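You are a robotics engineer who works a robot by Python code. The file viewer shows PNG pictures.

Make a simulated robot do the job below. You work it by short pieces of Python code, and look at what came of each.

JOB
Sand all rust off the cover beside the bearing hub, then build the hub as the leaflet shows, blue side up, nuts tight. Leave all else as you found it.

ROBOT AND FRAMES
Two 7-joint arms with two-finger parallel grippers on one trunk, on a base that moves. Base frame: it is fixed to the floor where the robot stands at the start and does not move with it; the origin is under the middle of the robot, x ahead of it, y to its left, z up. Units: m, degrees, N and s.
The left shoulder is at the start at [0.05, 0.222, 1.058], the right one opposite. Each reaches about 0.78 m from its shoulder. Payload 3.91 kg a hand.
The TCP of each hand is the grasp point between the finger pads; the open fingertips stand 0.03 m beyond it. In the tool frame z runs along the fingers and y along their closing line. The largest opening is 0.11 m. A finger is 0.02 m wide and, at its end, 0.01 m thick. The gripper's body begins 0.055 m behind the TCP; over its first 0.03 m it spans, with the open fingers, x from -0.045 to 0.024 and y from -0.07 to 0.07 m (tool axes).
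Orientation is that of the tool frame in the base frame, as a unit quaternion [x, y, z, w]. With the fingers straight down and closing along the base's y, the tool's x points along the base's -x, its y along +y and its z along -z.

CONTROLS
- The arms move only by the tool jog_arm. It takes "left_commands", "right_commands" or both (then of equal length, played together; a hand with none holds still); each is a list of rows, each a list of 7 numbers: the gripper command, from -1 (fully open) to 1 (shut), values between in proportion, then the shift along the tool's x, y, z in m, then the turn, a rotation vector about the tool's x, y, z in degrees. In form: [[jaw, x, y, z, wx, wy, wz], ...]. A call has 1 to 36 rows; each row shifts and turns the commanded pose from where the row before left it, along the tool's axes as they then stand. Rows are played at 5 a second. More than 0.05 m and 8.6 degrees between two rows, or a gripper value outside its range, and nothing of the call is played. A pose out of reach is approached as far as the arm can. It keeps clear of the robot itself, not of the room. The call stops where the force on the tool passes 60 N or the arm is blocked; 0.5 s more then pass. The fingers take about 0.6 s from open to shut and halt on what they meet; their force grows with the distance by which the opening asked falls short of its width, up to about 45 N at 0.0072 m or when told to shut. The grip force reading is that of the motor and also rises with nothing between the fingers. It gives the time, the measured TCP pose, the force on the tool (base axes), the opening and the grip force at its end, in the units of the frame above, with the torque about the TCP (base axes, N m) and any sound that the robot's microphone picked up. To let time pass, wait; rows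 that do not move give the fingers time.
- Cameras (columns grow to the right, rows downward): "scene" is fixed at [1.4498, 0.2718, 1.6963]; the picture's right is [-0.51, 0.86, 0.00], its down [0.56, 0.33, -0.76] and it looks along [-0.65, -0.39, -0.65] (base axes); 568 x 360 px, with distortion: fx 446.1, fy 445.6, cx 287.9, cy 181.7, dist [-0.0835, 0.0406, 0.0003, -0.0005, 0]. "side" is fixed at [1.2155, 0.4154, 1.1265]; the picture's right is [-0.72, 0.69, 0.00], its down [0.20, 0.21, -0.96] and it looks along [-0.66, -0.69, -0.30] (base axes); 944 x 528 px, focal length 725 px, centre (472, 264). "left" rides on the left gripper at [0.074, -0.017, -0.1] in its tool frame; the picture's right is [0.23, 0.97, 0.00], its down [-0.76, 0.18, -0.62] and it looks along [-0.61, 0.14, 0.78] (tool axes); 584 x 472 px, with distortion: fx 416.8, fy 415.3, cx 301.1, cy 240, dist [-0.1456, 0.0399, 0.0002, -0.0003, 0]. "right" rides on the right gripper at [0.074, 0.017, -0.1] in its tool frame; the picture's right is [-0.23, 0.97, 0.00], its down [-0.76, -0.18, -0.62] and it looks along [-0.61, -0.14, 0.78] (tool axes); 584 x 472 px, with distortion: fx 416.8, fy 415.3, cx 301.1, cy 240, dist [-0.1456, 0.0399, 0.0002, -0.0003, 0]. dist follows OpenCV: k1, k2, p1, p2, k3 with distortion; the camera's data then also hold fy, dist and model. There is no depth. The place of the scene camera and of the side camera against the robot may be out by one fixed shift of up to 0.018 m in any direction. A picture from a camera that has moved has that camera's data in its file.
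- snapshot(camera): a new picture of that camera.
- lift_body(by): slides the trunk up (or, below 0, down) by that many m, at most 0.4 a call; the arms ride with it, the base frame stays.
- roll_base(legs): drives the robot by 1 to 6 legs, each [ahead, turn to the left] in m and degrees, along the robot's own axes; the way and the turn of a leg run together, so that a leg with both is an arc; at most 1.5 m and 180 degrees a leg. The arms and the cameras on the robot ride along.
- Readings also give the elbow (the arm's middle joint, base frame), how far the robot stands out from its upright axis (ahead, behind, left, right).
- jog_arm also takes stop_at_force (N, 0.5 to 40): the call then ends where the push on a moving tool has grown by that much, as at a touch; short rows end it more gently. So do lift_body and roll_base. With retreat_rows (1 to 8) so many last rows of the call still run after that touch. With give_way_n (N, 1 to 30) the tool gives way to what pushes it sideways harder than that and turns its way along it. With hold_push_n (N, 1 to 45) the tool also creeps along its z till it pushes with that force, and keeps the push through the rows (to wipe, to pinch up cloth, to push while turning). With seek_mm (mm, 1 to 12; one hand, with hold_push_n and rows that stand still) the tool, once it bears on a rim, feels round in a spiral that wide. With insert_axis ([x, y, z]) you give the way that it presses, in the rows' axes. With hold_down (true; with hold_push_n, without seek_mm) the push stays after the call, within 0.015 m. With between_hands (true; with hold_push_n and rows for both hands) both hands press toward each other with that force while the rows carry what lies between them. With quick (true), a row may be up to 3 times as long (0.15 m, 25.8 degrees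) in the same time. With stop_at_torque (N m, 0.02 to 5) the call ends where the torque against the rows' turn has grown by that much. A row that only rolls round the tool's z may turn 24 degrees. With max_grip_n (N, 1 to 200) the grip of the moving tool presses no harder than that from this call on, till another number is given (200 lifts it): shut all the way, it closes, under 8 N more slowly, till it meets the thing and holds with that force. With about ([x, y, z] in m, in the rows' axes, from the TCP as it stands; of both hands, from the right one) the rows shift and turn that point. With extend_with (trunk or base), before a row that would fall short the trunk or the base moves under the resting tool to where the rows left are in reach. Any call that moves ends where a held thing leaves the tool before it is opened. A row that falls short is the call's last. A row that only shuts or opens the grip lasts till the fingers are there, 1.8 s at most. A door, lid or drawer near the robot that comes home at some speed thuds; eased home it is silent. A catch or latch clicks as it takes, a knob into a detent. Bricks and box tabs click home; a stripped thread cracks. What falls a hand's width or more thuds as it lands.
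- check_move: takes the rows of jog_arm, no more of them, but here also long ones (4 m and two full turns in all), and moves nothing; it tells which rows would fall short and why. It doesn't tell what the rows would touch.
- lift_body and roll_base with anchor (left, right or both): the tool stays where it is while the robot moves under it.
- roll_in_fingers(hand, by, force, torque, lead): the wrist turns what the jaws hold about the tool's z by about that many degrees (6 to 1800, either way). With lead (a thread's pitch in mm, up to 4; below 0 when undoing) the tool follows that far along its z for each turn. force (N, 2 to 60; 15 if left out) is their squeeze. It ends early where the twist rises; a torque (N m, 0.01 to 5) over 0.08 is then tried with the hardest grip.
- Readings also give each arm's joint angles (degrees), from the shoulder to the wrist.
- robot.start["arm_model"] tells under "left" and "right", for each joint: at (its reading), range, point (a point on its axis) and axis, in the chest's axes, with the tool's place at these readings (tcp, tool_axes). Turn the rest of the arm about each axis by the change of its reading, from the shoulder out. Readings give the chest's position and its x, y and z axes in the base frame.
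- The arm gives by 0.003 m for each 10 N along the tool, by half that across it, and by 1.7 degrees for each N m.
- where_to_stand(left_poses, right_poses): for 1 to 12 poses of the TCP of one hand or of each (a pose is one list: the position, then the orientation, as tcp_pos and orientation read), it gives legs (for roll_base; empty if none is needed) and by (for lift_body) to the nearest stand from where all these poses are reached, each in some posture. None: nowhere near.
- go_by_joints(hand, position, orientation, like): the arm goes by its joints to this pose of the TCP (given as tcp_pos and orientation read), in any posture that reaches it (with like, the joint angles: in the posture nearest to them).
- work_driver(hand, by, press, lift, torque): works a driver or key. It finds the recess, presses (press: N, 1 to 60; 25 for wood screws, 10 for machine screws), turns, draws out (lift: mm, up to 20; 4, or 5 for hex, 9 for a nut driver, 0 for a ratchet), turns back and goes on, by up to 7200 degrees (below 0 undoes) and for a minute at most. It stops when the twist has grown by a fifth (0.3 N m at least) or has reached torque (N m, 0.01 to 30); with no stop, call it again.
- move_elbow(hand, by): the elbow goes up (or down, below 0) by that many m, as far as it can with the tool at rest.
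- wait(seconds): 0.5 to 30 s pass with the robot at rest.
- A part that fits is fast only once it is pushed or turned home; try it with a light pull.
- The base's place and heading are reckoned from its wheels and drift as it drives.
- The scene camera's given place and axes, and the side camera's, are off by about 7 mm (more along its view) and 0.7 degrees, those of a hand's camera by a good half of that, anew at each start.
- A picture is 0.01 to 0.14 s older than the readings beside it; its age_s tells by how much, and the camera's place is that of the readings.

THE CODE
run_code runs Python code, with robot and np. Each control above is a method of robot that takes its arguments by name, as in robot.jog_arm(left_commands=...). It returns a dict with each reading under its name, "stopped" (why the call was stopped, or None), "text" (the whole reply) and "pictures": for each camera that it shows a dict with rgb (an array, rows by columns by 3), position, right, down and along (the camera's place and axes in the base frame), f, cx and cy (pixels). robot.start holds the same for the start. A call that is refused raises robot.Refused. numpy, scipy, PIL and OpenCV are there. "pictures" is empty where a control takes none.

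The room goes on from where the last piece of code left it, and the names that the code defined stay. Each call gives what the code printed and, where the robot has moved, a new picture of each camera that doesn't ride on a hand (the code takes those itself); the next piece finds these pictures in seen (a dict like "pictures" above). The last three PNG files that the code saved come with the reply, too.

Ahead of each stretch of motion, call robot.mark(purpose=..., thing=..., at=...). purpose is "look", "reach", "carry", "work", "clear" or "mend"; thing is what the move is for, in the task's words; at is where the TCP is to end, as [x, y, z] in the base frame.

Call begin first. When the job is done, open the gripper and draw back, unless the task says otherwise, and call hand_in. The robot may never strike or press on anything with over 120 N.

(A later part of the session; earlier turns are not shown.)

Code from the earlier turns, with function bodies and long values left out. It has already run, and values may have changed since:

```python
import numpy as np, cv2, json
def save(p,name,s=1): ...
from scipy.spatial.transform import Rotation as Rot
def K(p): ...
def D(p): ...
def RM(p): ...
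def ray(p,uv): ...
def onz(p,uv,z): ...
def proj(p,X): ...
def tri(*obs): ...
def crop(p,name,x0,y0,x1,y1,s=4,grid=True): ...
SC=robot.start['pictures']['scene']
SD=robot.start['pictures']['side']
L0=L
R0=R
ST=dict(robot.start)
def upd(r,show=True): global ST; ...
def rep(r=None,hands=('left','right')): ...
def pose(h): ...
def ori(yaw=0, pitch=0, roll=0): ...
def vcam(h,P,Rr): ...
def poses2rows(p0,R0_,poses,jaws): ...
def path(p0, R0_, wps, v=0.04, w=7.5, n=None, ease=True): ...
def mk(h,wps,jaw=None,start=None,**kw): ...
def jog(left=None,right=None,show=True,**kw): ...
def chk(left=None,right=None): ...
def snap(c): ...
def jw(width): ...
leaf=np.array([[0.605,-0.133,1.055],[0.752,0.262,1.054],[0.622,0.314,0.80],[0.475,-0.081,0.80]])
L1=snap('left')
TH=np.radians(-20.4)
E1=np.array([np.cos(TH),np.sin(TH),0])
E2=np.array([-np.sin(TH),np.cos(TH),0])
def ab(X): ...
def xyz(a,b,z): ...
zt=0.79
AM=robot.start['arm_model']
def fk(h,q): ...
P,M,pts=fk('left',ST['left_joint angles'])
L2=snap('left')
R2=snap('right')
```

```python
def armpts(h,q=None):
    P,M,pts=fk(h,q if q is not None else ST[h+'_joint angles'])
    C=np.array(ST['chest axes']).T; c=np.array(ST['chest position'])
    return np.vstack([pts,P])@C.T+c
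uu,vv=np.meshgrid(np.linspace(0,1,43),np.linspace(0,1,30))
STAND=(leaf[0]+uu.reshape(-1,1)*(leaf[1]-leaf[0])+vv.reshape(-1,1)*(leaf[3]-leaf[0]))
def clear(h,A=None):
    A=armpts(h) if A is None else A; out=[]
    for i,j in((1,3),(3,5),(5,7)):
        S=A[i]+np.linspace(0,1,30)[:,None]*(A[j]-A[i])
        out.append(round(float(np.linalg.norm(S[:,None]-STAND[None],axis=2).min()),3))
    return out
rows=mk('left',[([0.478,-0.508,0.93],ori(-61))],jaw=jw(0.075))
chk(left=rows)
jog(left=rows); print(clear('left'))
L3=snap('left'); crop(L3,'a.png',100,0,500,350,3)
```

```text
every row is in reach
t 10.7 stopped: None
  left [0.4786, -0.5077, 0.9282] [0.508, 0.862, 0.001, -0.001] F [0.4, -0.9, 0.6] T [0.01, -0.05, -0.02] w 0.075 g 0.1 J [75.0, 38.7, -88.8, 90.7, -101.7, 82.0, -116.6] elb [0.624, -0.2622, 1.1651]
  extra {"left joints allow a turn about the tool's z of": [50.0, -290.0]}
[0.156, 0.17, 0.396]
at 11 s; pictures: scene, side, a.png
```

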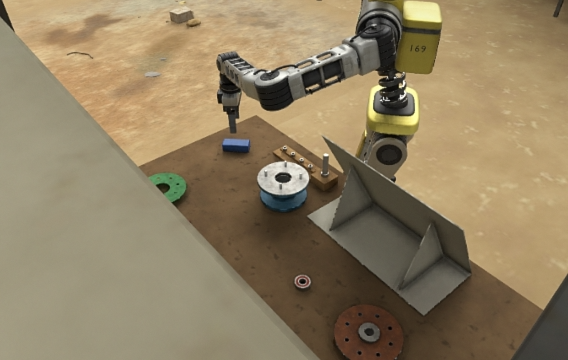

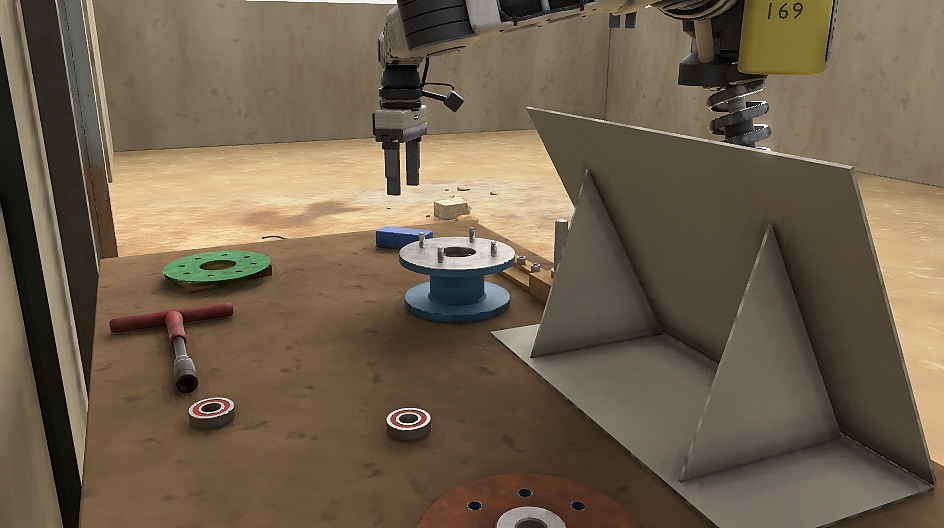

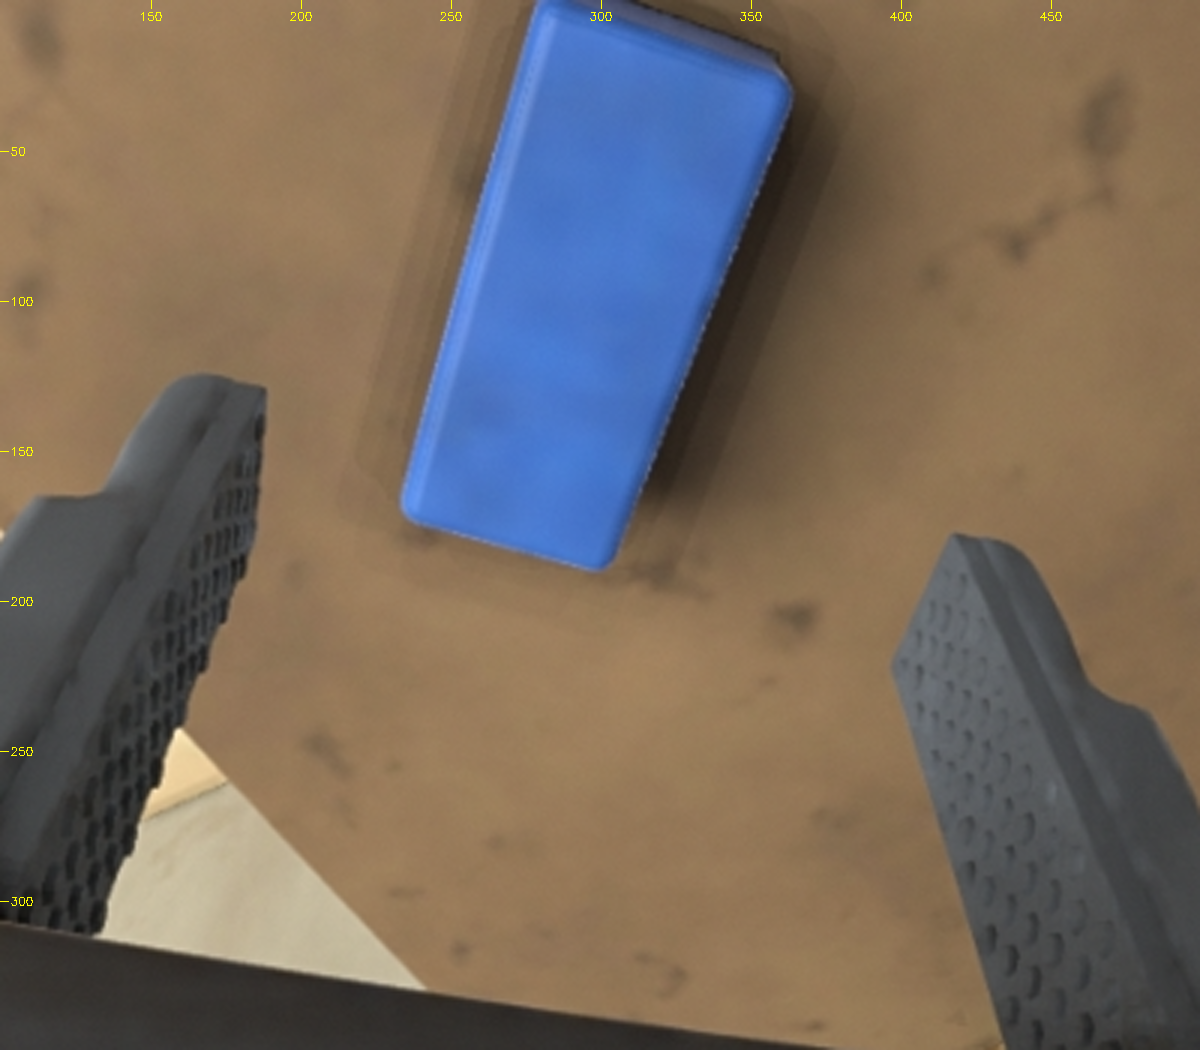

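```python
P,Rr=pose('left')
for y in(-.0375,.0375):
    for x in(.01,-.01): print(x,y,proj(L3,P+Rr.apply([x,y,.03])).round(1))
print({k:v for k,v in L3.items() if k!='rgb'})
for z in(.82,.825,.83):
    C=np.array([onz(L3,uv,z) for uv in[(231.5,172),(302,191.5),(366,27),(280,-3)]])
    print(z,Rr.inv().apply(C-P).round(4).tolist(),C.mean(0))
print('bottom corner',Rr.inv().apply(onz(L3,(359.5,17),.79)-P))
S3=seen['side'];C3=seen['scene']
print(proj(S3,[P+Rr.apply([0,y,.03]) for y in(-.0425,.0425)]),proj(C3,[P+Rr.apply([0,y,.03]) for y in(-.0425,.0425)]))
crop(S3,'a.png',360,80,480,260,6); crop(C3,'b.png',205,90,275,165,12)
```

```text
0.01 -0.0375 [[197.4 129.7]]
-0.01 -0.0375 [[192.6 180.1]]
0.01 0.0375 [[408.6 174.5]]
-0.01 0.0375 [[389.2 218.6]]
{'position': array([ 0.4293, -0.4525,  1.0281]), 'right': array([ 7.415e-01,  6.709e-01, -6.000e-04]), 'down': array([ 0.5264, -0.5814,  0.6203]), 'along': array([ 0.4158, -0.4603, -0.7843]), 'f': 416.8, 'cx': 301.1, 'cy': 240.0, 'fy': 415.3, 'dist': array([-0.1456,  0.0399,  0.0002, -0.0003,  0.    ]), 'model': 'radial', 'age_s': 0.025}
0.82 [[-0.0493, -0.0288, 0.108], [-0.053, 0.0132, 0.1081], [0.0424, 0.0214, 0.1083], [0.0459, -0.0202, 0.1083]] [ 0.47706397 -0.51223894  0.82      ]
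0.825 [[-0.0464, -0.0285, 0.1031], [-0.05, 0.0124, 0.1031], [0.0431, 0.0205, 0.1033], [0.0465, -0.0202, 0.1033]] [ 0.47591634 -0.5108036   0.825     ]
0.83 [[-0.0435, -0.0282, 0.0981], [-0.047, 0.0117, 0.0981], [0.0438, 0.0196, 0.0983], [0.0471, -0.0201, 0.0983]] [ 0.47476872 -0.50936825  0.83      ]
bottom corner [0.04210347 0.02199368 0.13833134]
[[416.81014382 180.04735275]
 [397.22382559 189.4917364 ]] [[236.35459695 115.33879715]
 [233.17308913 129.51010149]]
at 11 s; pictures: a.png, b.png
```

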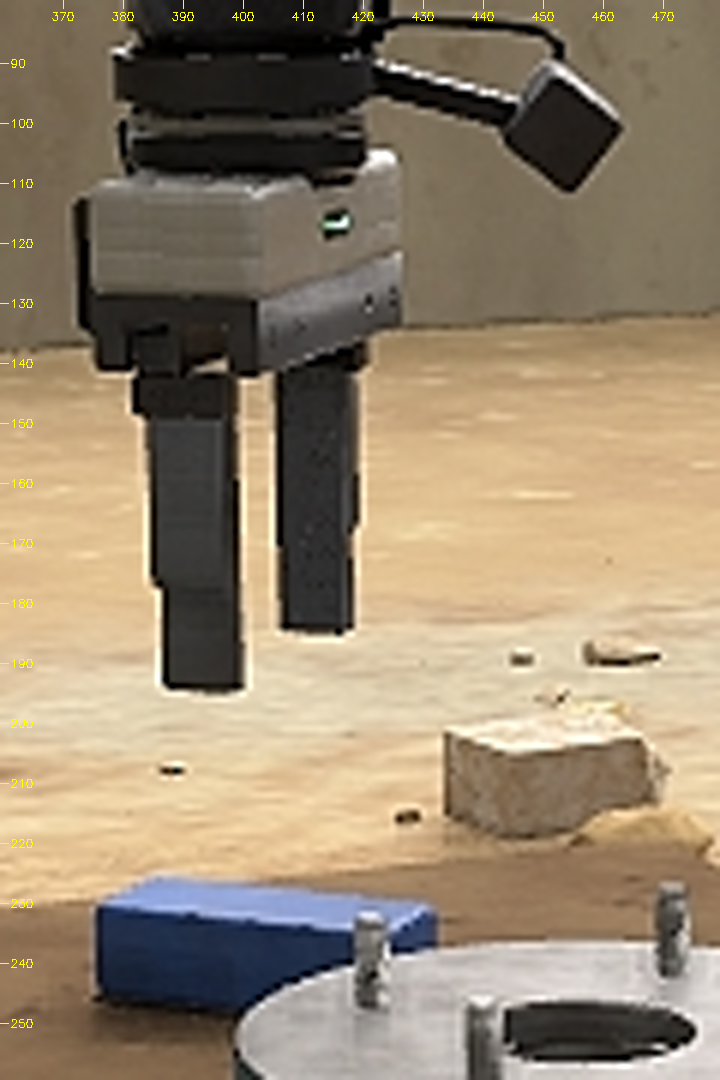

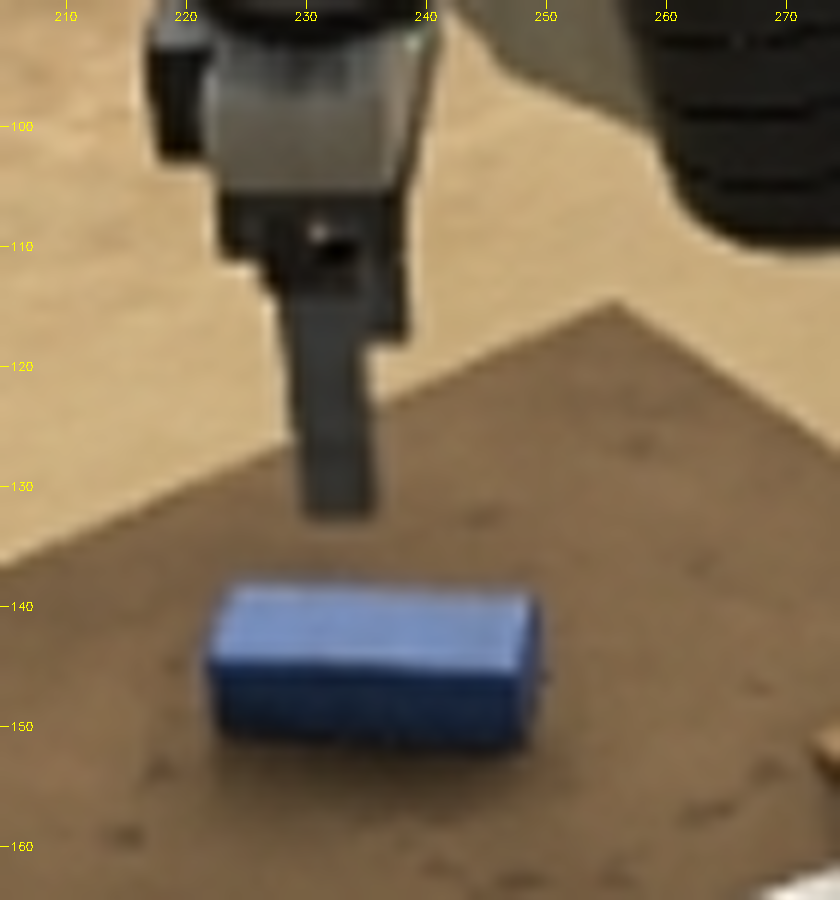

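```python
G=np.array([0.4758,-0.5108,0.838]); o=ori(-66)
robot.mark(purpose='reach',thing='sanding block',at=G.tolist())
jog(left=mk('left',[(G,o)],v=0.03))
La=snap('left')
jog(left=[[1,0,0,0,0,0,0]])
Lb=snap('left'); save(np.hstack([La['rgb'],Lb['rgb']]),'a.png',1.5)
BLOCK_HOME=pose('left'); BLOCK_BASE=list(ST['robot x, y, heading'])
s=snap('side'); crop(s,'b.png',360,160,480,270,8)
```

```text
t 12.2 stopped: None
  left [0.4756, -0.5101, 0.8399] [0.544, 0.839, -0.001, 0.001] F [-0.2, -0.6, -0.2] T [0.01, 0.02, -0.02] w 0.075 g 0.0 J [67.0, 34.0, -92.6, 81.4, -107.3, 72.2, -123.7] elb [0.6058, -0.2674, 1.1222]
  extra {"left joints allow a turn about the tool's z of": [50.0, -320.0]}
t 13.1 stopped: None
  left [0.4758, -0.5111, 0.8408] [0.545, 0.839, -0.001, 0.001] F [0.2, 1.5, 1.2] T [0.04, 0.02, 0.03] w 0.0388 g 44.7 J [67.0, 34.0, -92.6, 81.6, -107.4, 72.1, -123.6] elb [0.6058, -0.2674, 1.1222]
  extra {'left_mean force': [-0.05, -0.03, 0.07], 'right_mean force': [0.42, -0.08, -0.04], "left joints allow a turn about the tool's z of": [50.0, -320.0]}
at 13 s; pictures: scene, side, a.png, b.png
```

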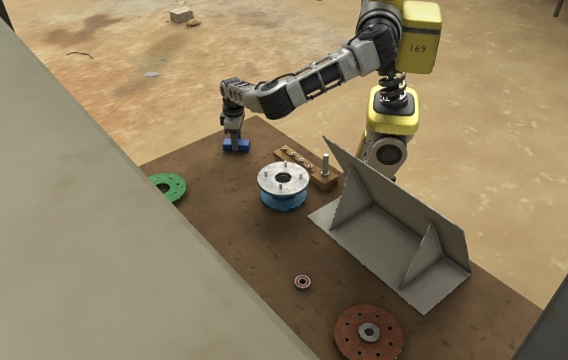

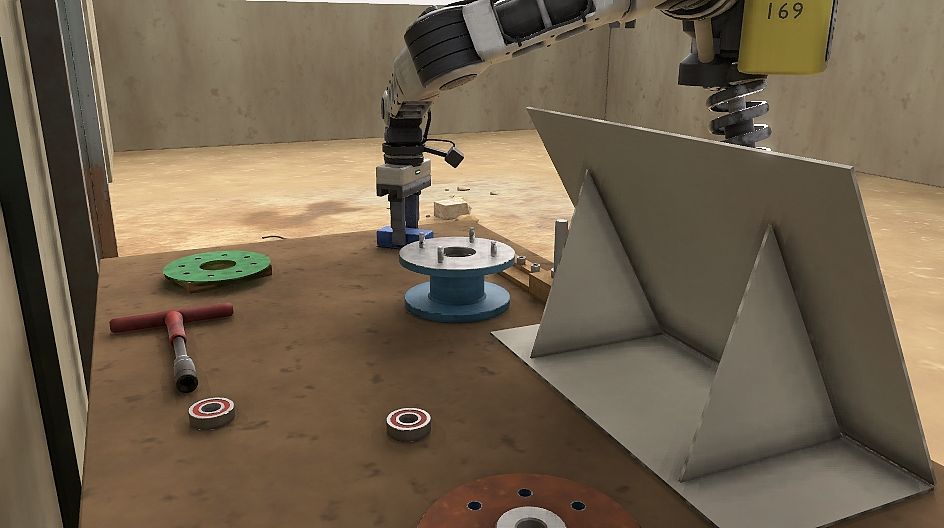

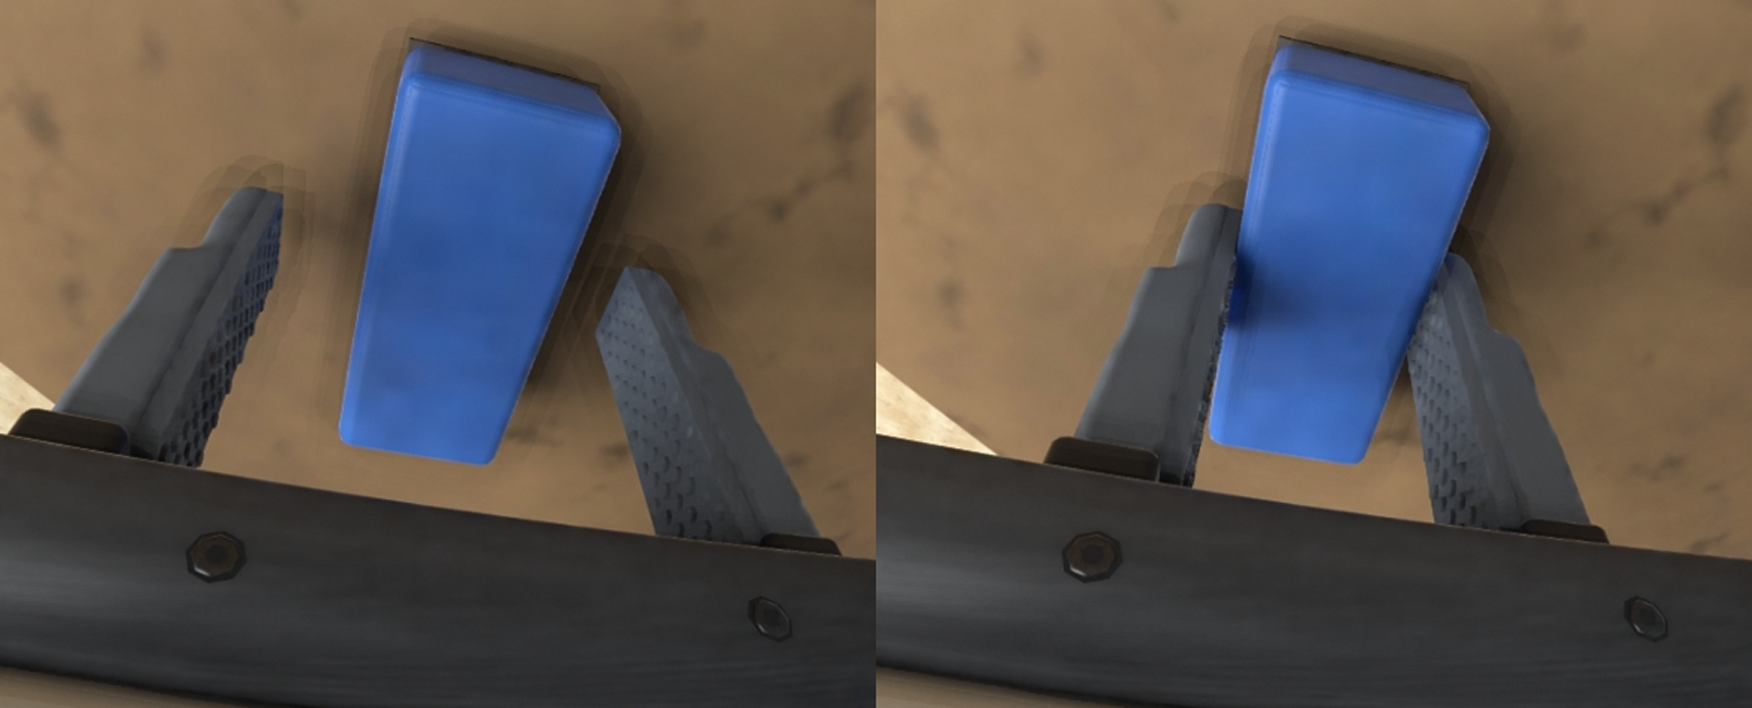

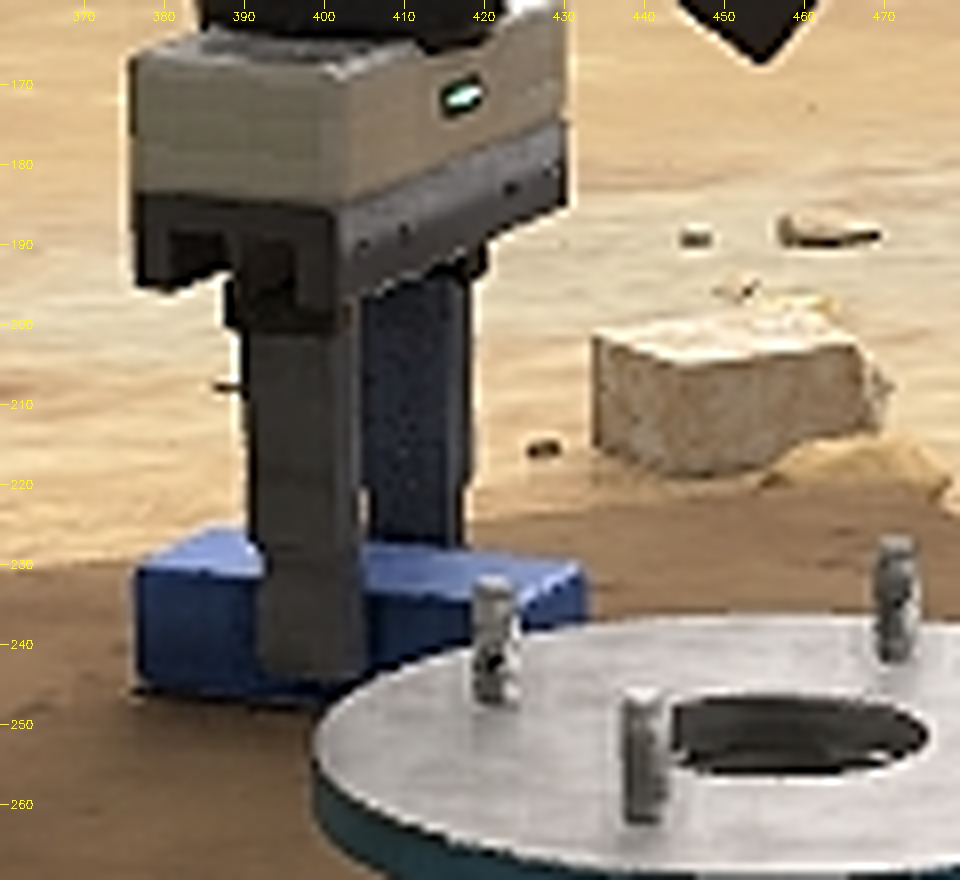

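```python
P,Rr=pose('left')
for z in(.038,.04,.042):
    print(z,[Rr.inv().apply(onz(Lb,uv,P[2]-z)-P).round(4) for uv in((270,24),(392,54.7))])
robot.mark(purpose='carry',thing='sanding block',at=xyz(0.75,0.5,1.16).round(3).tolist())
jog(left=mk('left',[([0.476,-0.49,1.16],ori(-71.6))],v=0.045))
print(clear('left'))
r=upd(robot.roll_base(legs=[[0,141],[0.33,0],[0.063,-90],[0.07,0]]))
def base(): 
    x,y,t=ST['robot x, y, heading']; return ab([x,y,0])[:2],t+20.4
print(base(),ab(pose('left')[0]),ab(pose('right')[0]),clear('left'),clear('right'))
L4=snap('left');R4=snap('right'); save(L4,'a.png',2); save(R4,'b.png',2)
```

```text
0.038 [array([ 0.0475, -0.0201,  0.0379]), array([0.0475, 0.0194, 0.0379])]
0.04 [array([ 0.0471, -0.0202,  0.0399]), array([0.0471, 0.0199, 0.0399])]
0.042 [array([ 0.0467, -0.0202,  0.0419]), array([0.0467, 0.0204, 0.0419])]
t 15.4 stopped: None
  left [0.4733, -0.4899, 1.1599] [0.584, 0.812, 0.002, -0.003] F [0.5, 0.0, -0.7] T [0.03, 0.0, -0.02] w 0.0388 g 44.9 J [100.5, 40.0, -81.3, 94.6, -80.1, 104.8, -123.2] elb [0.629, -0.2591, 1.2722]
  extra {"left joints allow a turn about the tool's z of": [50.0, -300.0]}
[0.219, 0.253, 0.395]
t 28.1 stopped: None
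  left [0.8665, 0.2256, 1.1573] [0.162, 0.987, -0.002, -0.001] F [-0.3, 0.2, -1.1] T [0.0, 0.03, -0.02] w 0.0388 g 44.5 J [100.3, 40.3, -81.1, 95.1, -80.4, 104.5, -123.6] elb [0.7759, 0.4876, 1.2706]
  right [0.5235, -0.2403, 1.1894] [0.16, 0.987, 0.001, 0.0] F [-0.1, 0.5, -0.5] T [0.03, 0.01, -0.04] w 0.1102 g 0.1 J [21.7, 127.2, -9.8, 123.5, 127.1, -83.6, 20.8] elb [0.2375, -0.2379, 1.396]
(array([0.2842, 0.3213]), 2.099999999999998) [0.7335 0.5135 1.1573] [ 0.5744 -0.0428  1.1894] [0.29, 0.283, 0.159] [0.319, 0.35, 0.189]
at 28 s; pictures: scene, side, a.png, b.png
```

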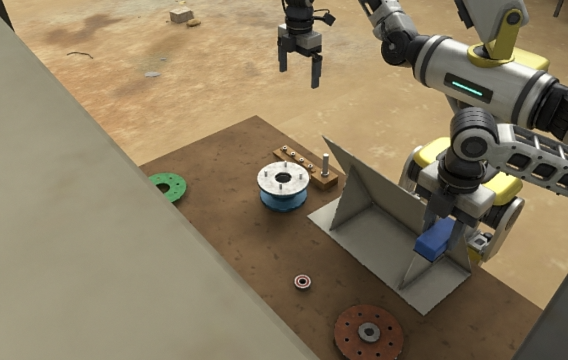

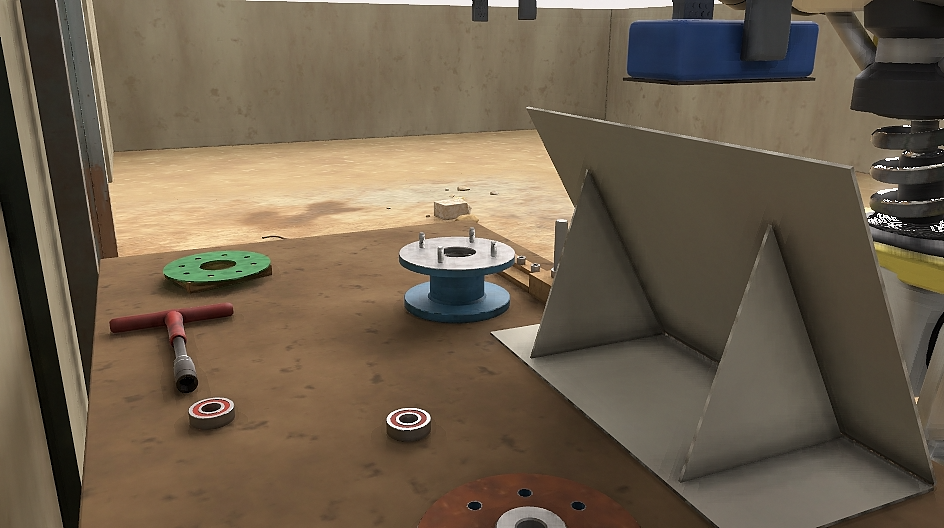

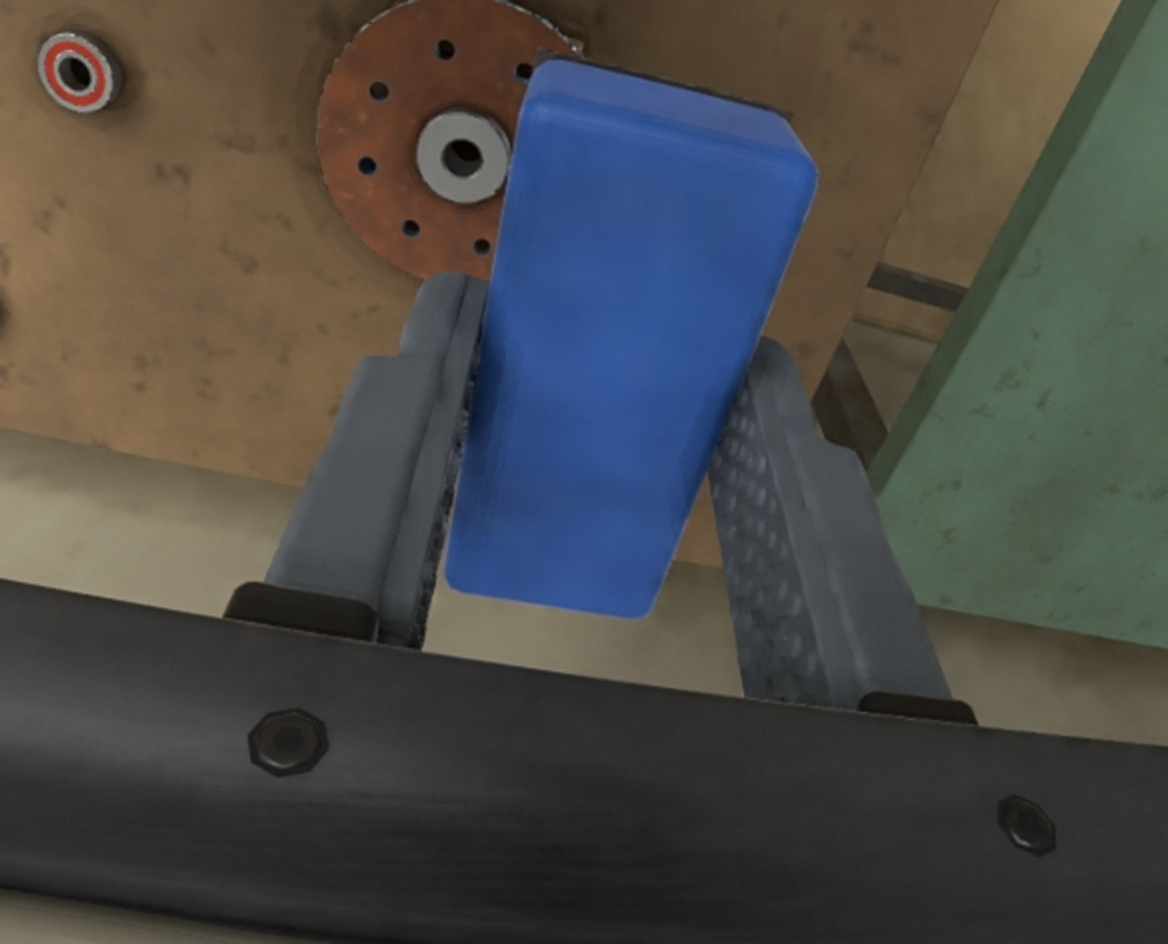

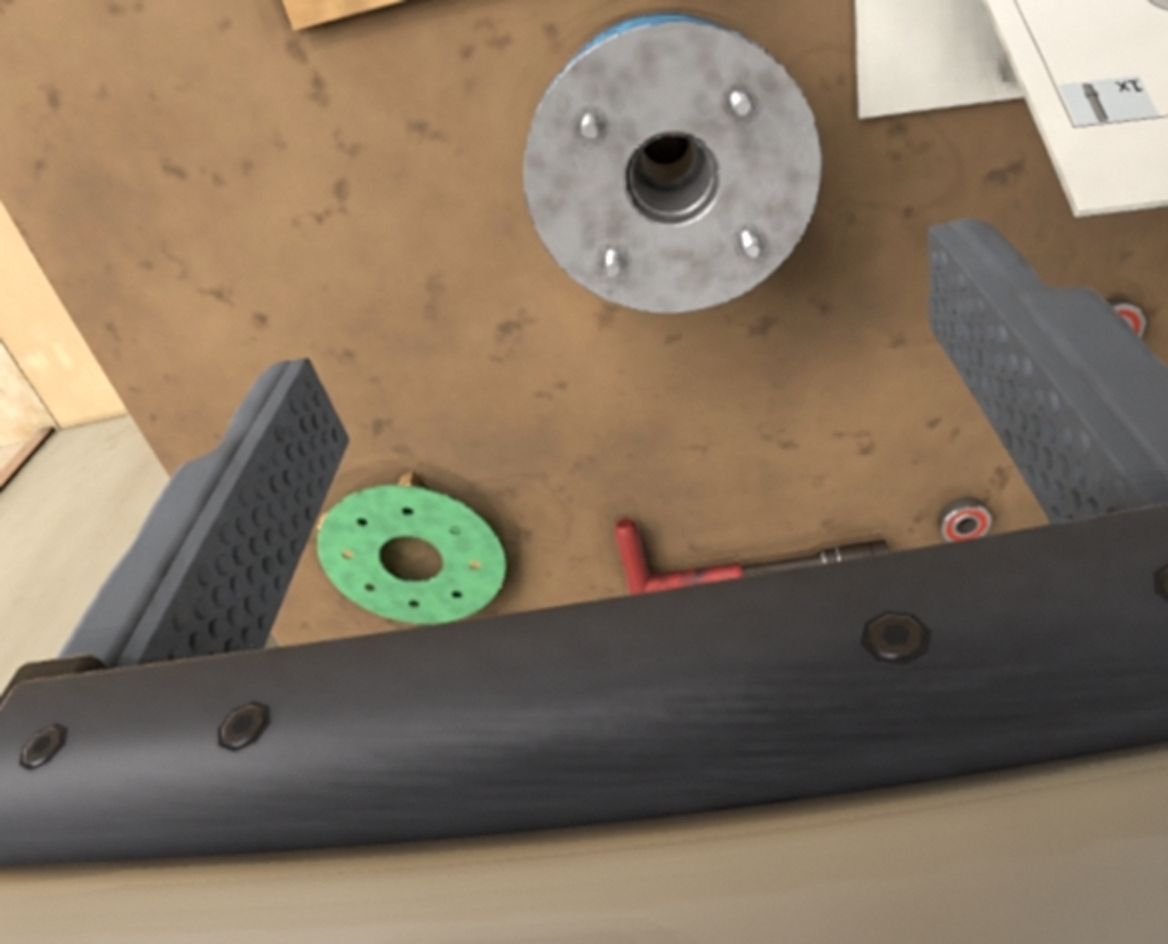

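```python
from scipy.optimize import least_squares
def avg(c,n=4):
    ps=[snap(c) for i in range(n)]; p=dict(ps[-1]); p['rgb']=np.mean([q['rgb'].astype(float) for q in ps],0).round().astype(np.uint8); return p
def circfit(Pt):
    Pt=np.array(Pt)[:,:2]; A=np.c_[2*Pt,np.ones(len(Pt))]; s=np.linalg.lstsq(A,(Pt**2).sum(1),rcond=None)[0]
    c=s[:2]; r=np.sqrt(s[2]+c@c); return c,r,np.abs(np.linalg.norm(Pt-c,axis=1)-r).max()
L4=avg('left'); R4=avg('right')
holes=np.array([(262,35.5),(222.5,24.3),(189.3,45),(183.3,82.5),(205.3,113.8),(240.5,123)])
for z in(.825,.83,.835,.84):
    c,r,e=circfit([onz(L4,uv,z) for uv in holes]); print(z,c.round(4),round(r,4),round(e,4),ab([*c,z]))
print('spigot',onz(L4,(231,78.5),.84),'bearing',onz(L4,(37.8,36.3),.811))
crop(L4,'a.png',140,0,310,150,7); crop(R4,'b.png',250,0,420,165,7); crop(R4,'c.png',140,220,510,330,4)
```

```text
0.825 [0.9134 0.1482] 0.0521 0.0001 [0.8045 0.4573 0.825 ]
0.83 [0.912  0.1492] 0.0515 0.0001 [0.8029 0.4577 0.83  ]
0.835 [0.9107 0.1501] 0.0509 0.0001 [0.8012 0.4581 0.835 ]
0.84 [0.9093 0.1511] 0.0503 0.0001 [0.7996 0.4586 0.84  ]
spigot [0.91124694 0.14970387 0.84      ] bearing [ 0.84670961 -0.05257666  0.811     ]
at 28 s; pictures: a.png, b.png, c.png
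```

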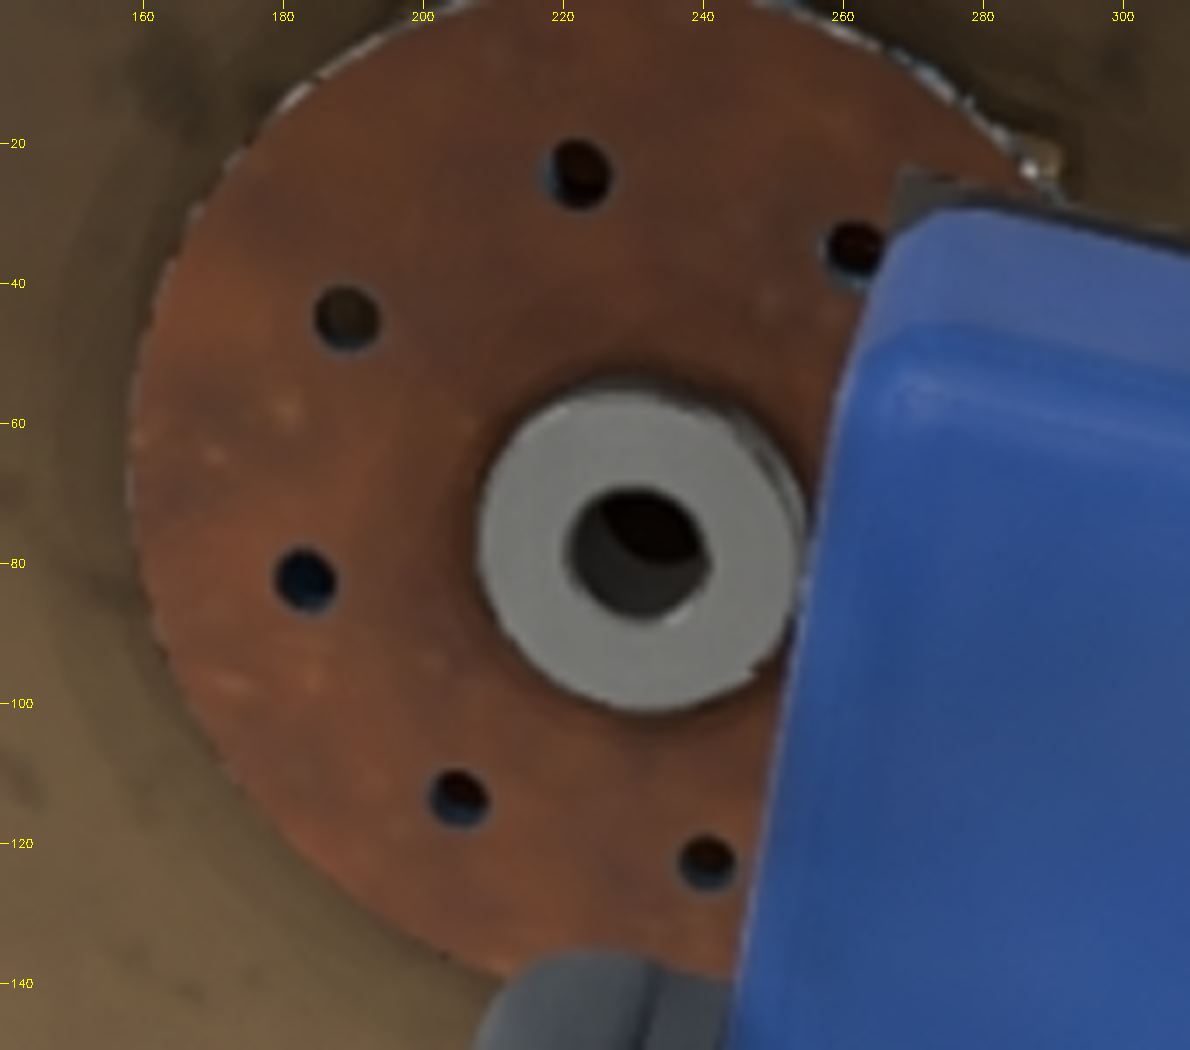

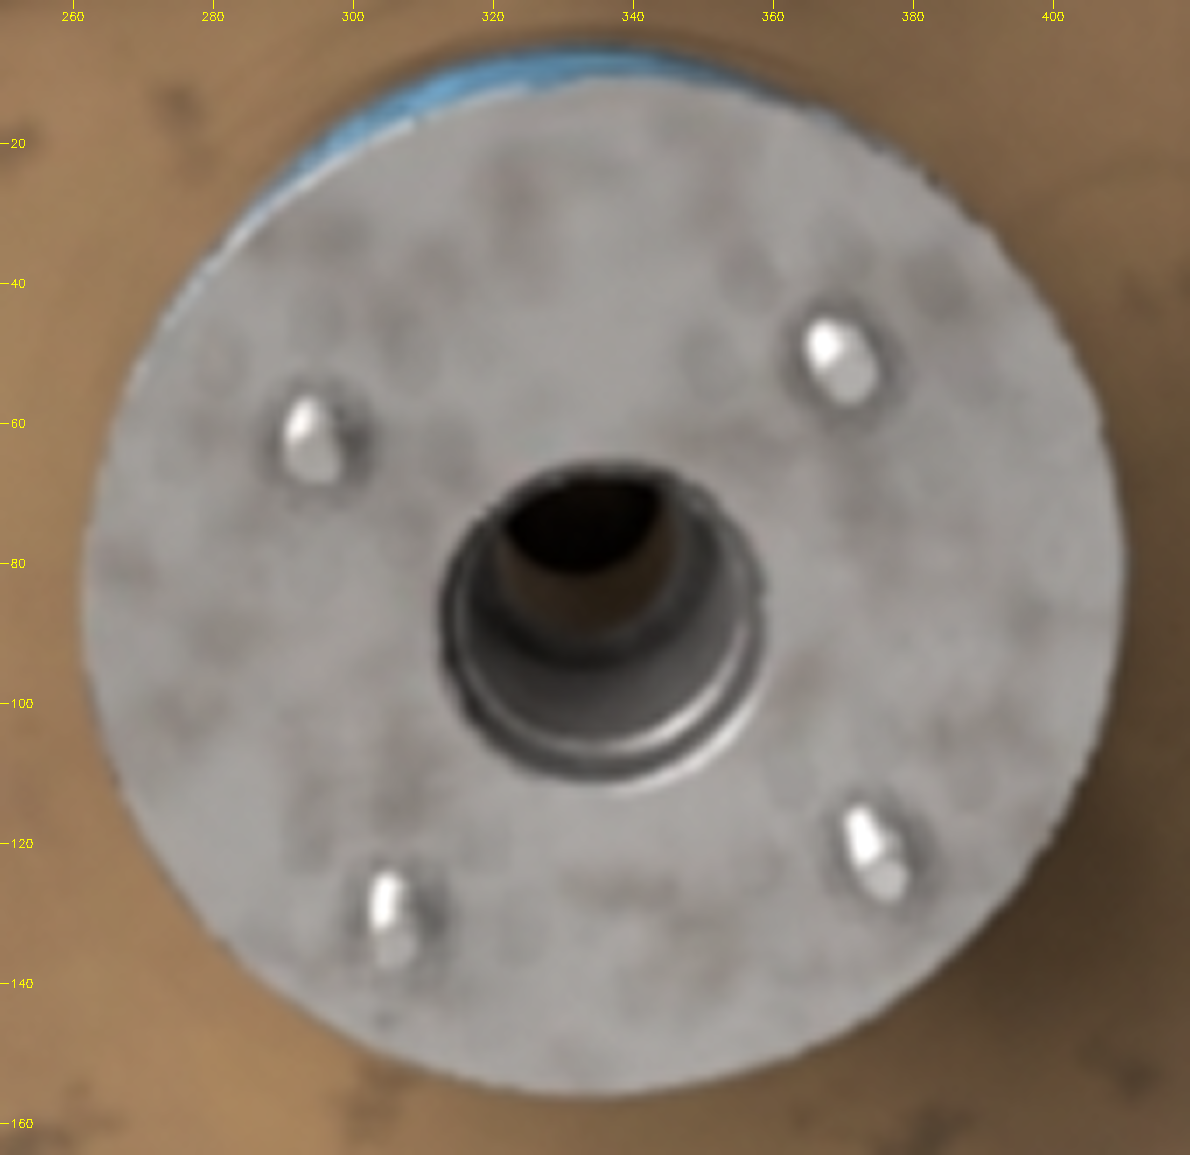

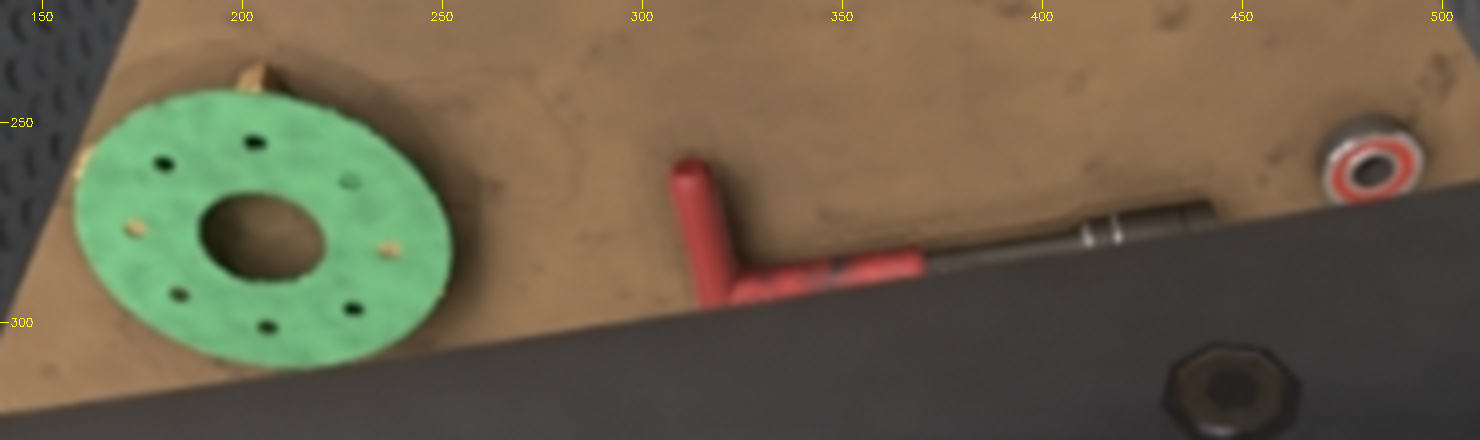

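```python
CC=np.array([0.9110,0.1500,0.835])
print('rim',[round(np.linalg.norm(onz(L4,uv,.835)[:2]-CC[:2]),4) for uv in((158,65),(175,110),(200,135),(180,14),(270,9))])
print('spigot',circfit([onz(L4,uv,.841) for uv in((208,77),(232,101.3),(253.5,80),(229,55.5),(215,94),(247,95))]))
STAND=STAND+np.array([-.008,-.010,.006])
T=CC+0.055*E2-0.015*E1; T[2]=0.96
rows=mk('left',[(T,ori(-20.4))],v=0.04); chk(left=rows)
robot.mark(purpose='carry',thing='sanding block',at=(CC+0.047*E2+[0,0,.04]).round(3).tolist())
jog(left=rows); print(clear('left'),[ab(x) for x in armpts('left')[[1,3,5]]],ST['chest position'])
L5=avg('left'); save(L5,'a.png',2)
```

```text
rim [np.float64(0.0753), np.float64(0.0728), np.float64(0.0757), np.float64(0.0759), np.float64(0.076)]
spigot (array([0.91138472, 0.14939593]), np.float64(0.022999934890765166), np.float64(0.0003514592135658891))
every row is in reach
t 30.0 stopped: None
  left [0.915, 0.205, 0.9618] [0.177, 0.984, 0.0, 0.001] F [0.3, 0.3, -1.3] T [0.02, 0.01, 0.0] w 0.0388 g 44.7 J [80.6, 34.6, -89.9, 82.6, -97.3, 83.8, -133.6] elb [0.7853, 0.4625, 1.1844]
  extra {"left joints allow a turn about the tool's z of": [30.0, -310.0]}
[0.238, 0.169, 0.179] [array([0.3279, 0.5452, 1.2262]), array([0.5753, 0.7066, 1.1844]), array([0.7871, 0.5133, 1.151 ])] [0.3799, 0.2016, 1.2262]
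at 30 s; pictures: scene, side, a.png
```

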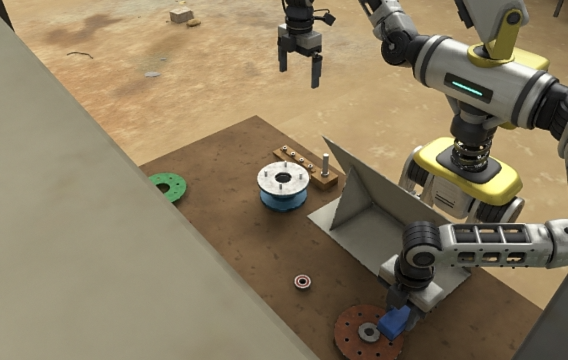

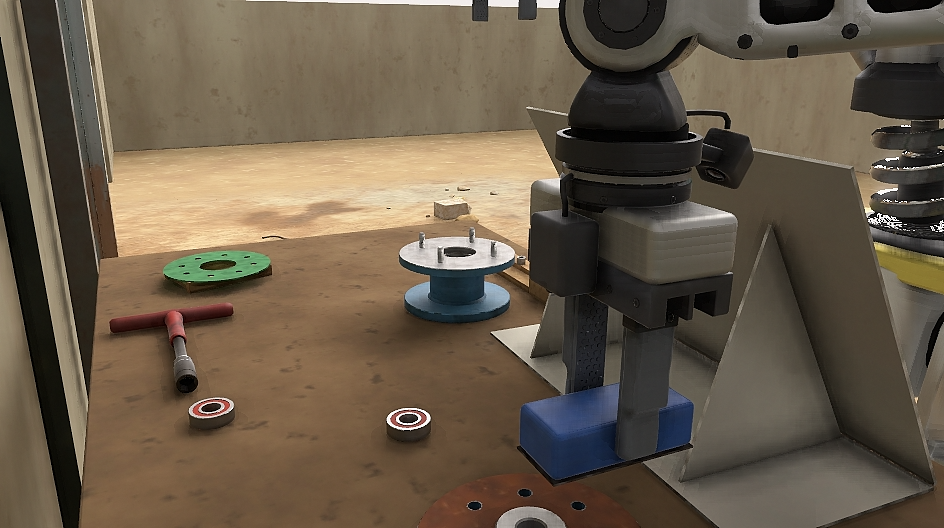

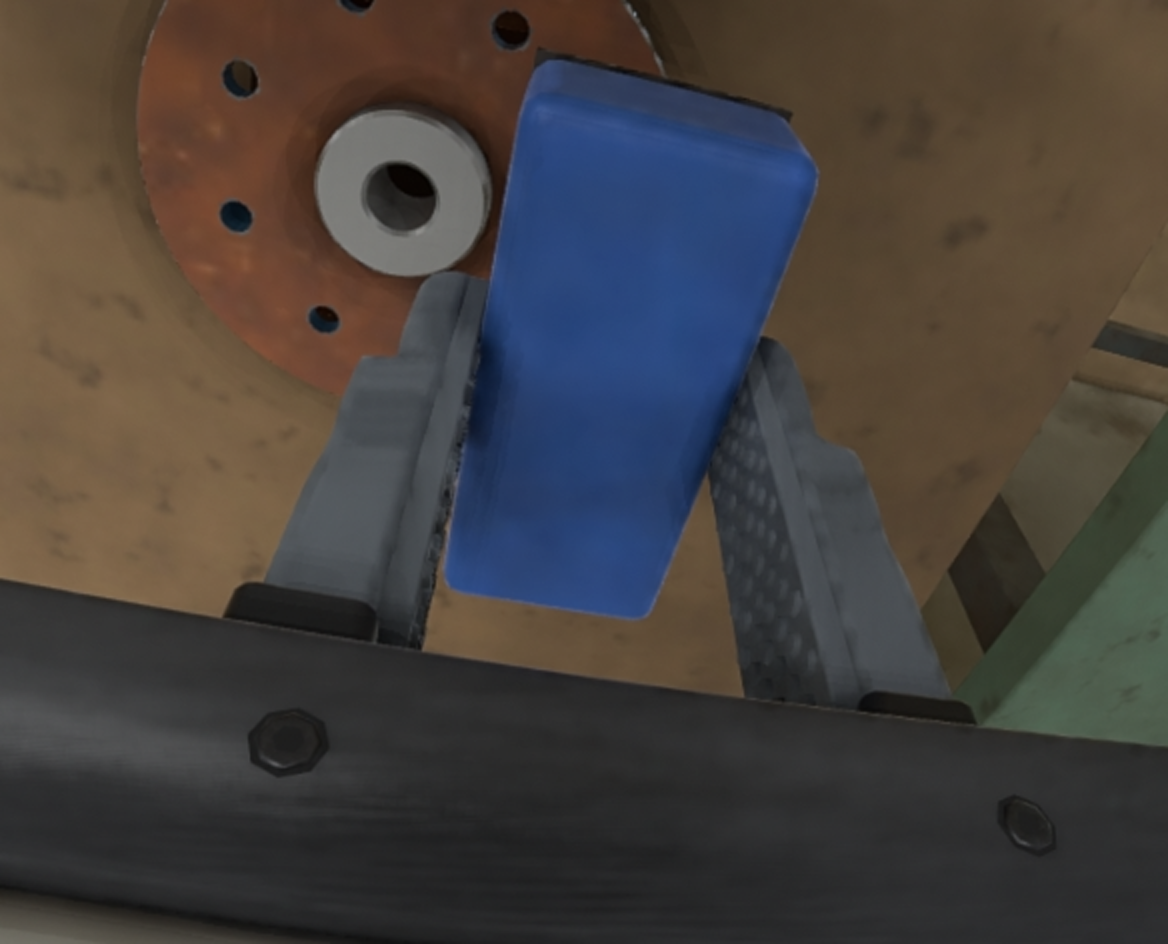

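```python
h5=[(255.2,14.7),(120,39),(117.7,107.7),(161.7,159.3)]
h4=[(262,35.5),(189.3,45),(183.3,82.5),(205.3,113.8)]
for a,b in zip(h4,h5): print(tri((L4,a),(L5,b)))
print(tri((L4,(231,78.5)),(L5,(199.7,98.7))))
for z in(.825,.83,.835):
    print(z,circfit([onz(L5,uv,z) for uv in h5]))
    print('  sp',circfit([onz(L5,uv,z+.006) for uv in((157.5,92),(200,137.5),(241,103),(197,58),(168,122),(233,124))]))
S5=seen['side']
print(tri((L5,(199.7,98.7)),(SD,(531,524))))
crop(L5,'a.png',50,0,350,210,4)
```

```text
(array([0.8783, 0.1843, 0.8139]), [array([ 0.6, -0.2]), array([-1.1,  0.5])])
(array([0.8764, 0.1119, 0.8274]), [array([-0.,  0.]), array([ 0., -0.])])
(array([0.913 , 0.0972, 0.8288]), [array([0.1, 0.3]), array([-0.2, -0.5])])
(array([0.9489, 0.1134, 0.831 ]), [array([0.3, 0.3]), array([-0.6, -0.6])])
(array([0.9124, 0.1494, 0.8377]), [array([0.3, 0.5]), array([-0.5, -0.9])])
0.825 (array([0.91432376, 0.14868173]), np.float64(0.05336514849958015), np.float64(7.684499189585664e-05))
  sp (array([0.91570025, 0.14696049]), np.float64(0.023729538244569703), np.float64(0.0002909016698639591))
0.83 (array([0.91278545, 0.15007973]), np.float64(0.05223164916866406), np.float64(7.521277031714846e-05))
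  sp (array([0.9140917 , 0.14843258]), np.float64(0.02321232947724215), np.float64(0.0002845611801187975))
0.835 (array([0.91124713, 0.15147774]), np.float64(0.05109814983774049), np.float64(7.358054874356118e-05))
  sp (array([0.91248315, 0.14990467]), np.float64(0.022695120709917097), np.float64(0.0002782206903722967))
(array([0.914 , 0.1507, 0.8284]), [array([ 5.6, -4.3]), array([-5.4, -3.4])])
at 30 s; pictures: a.png
```

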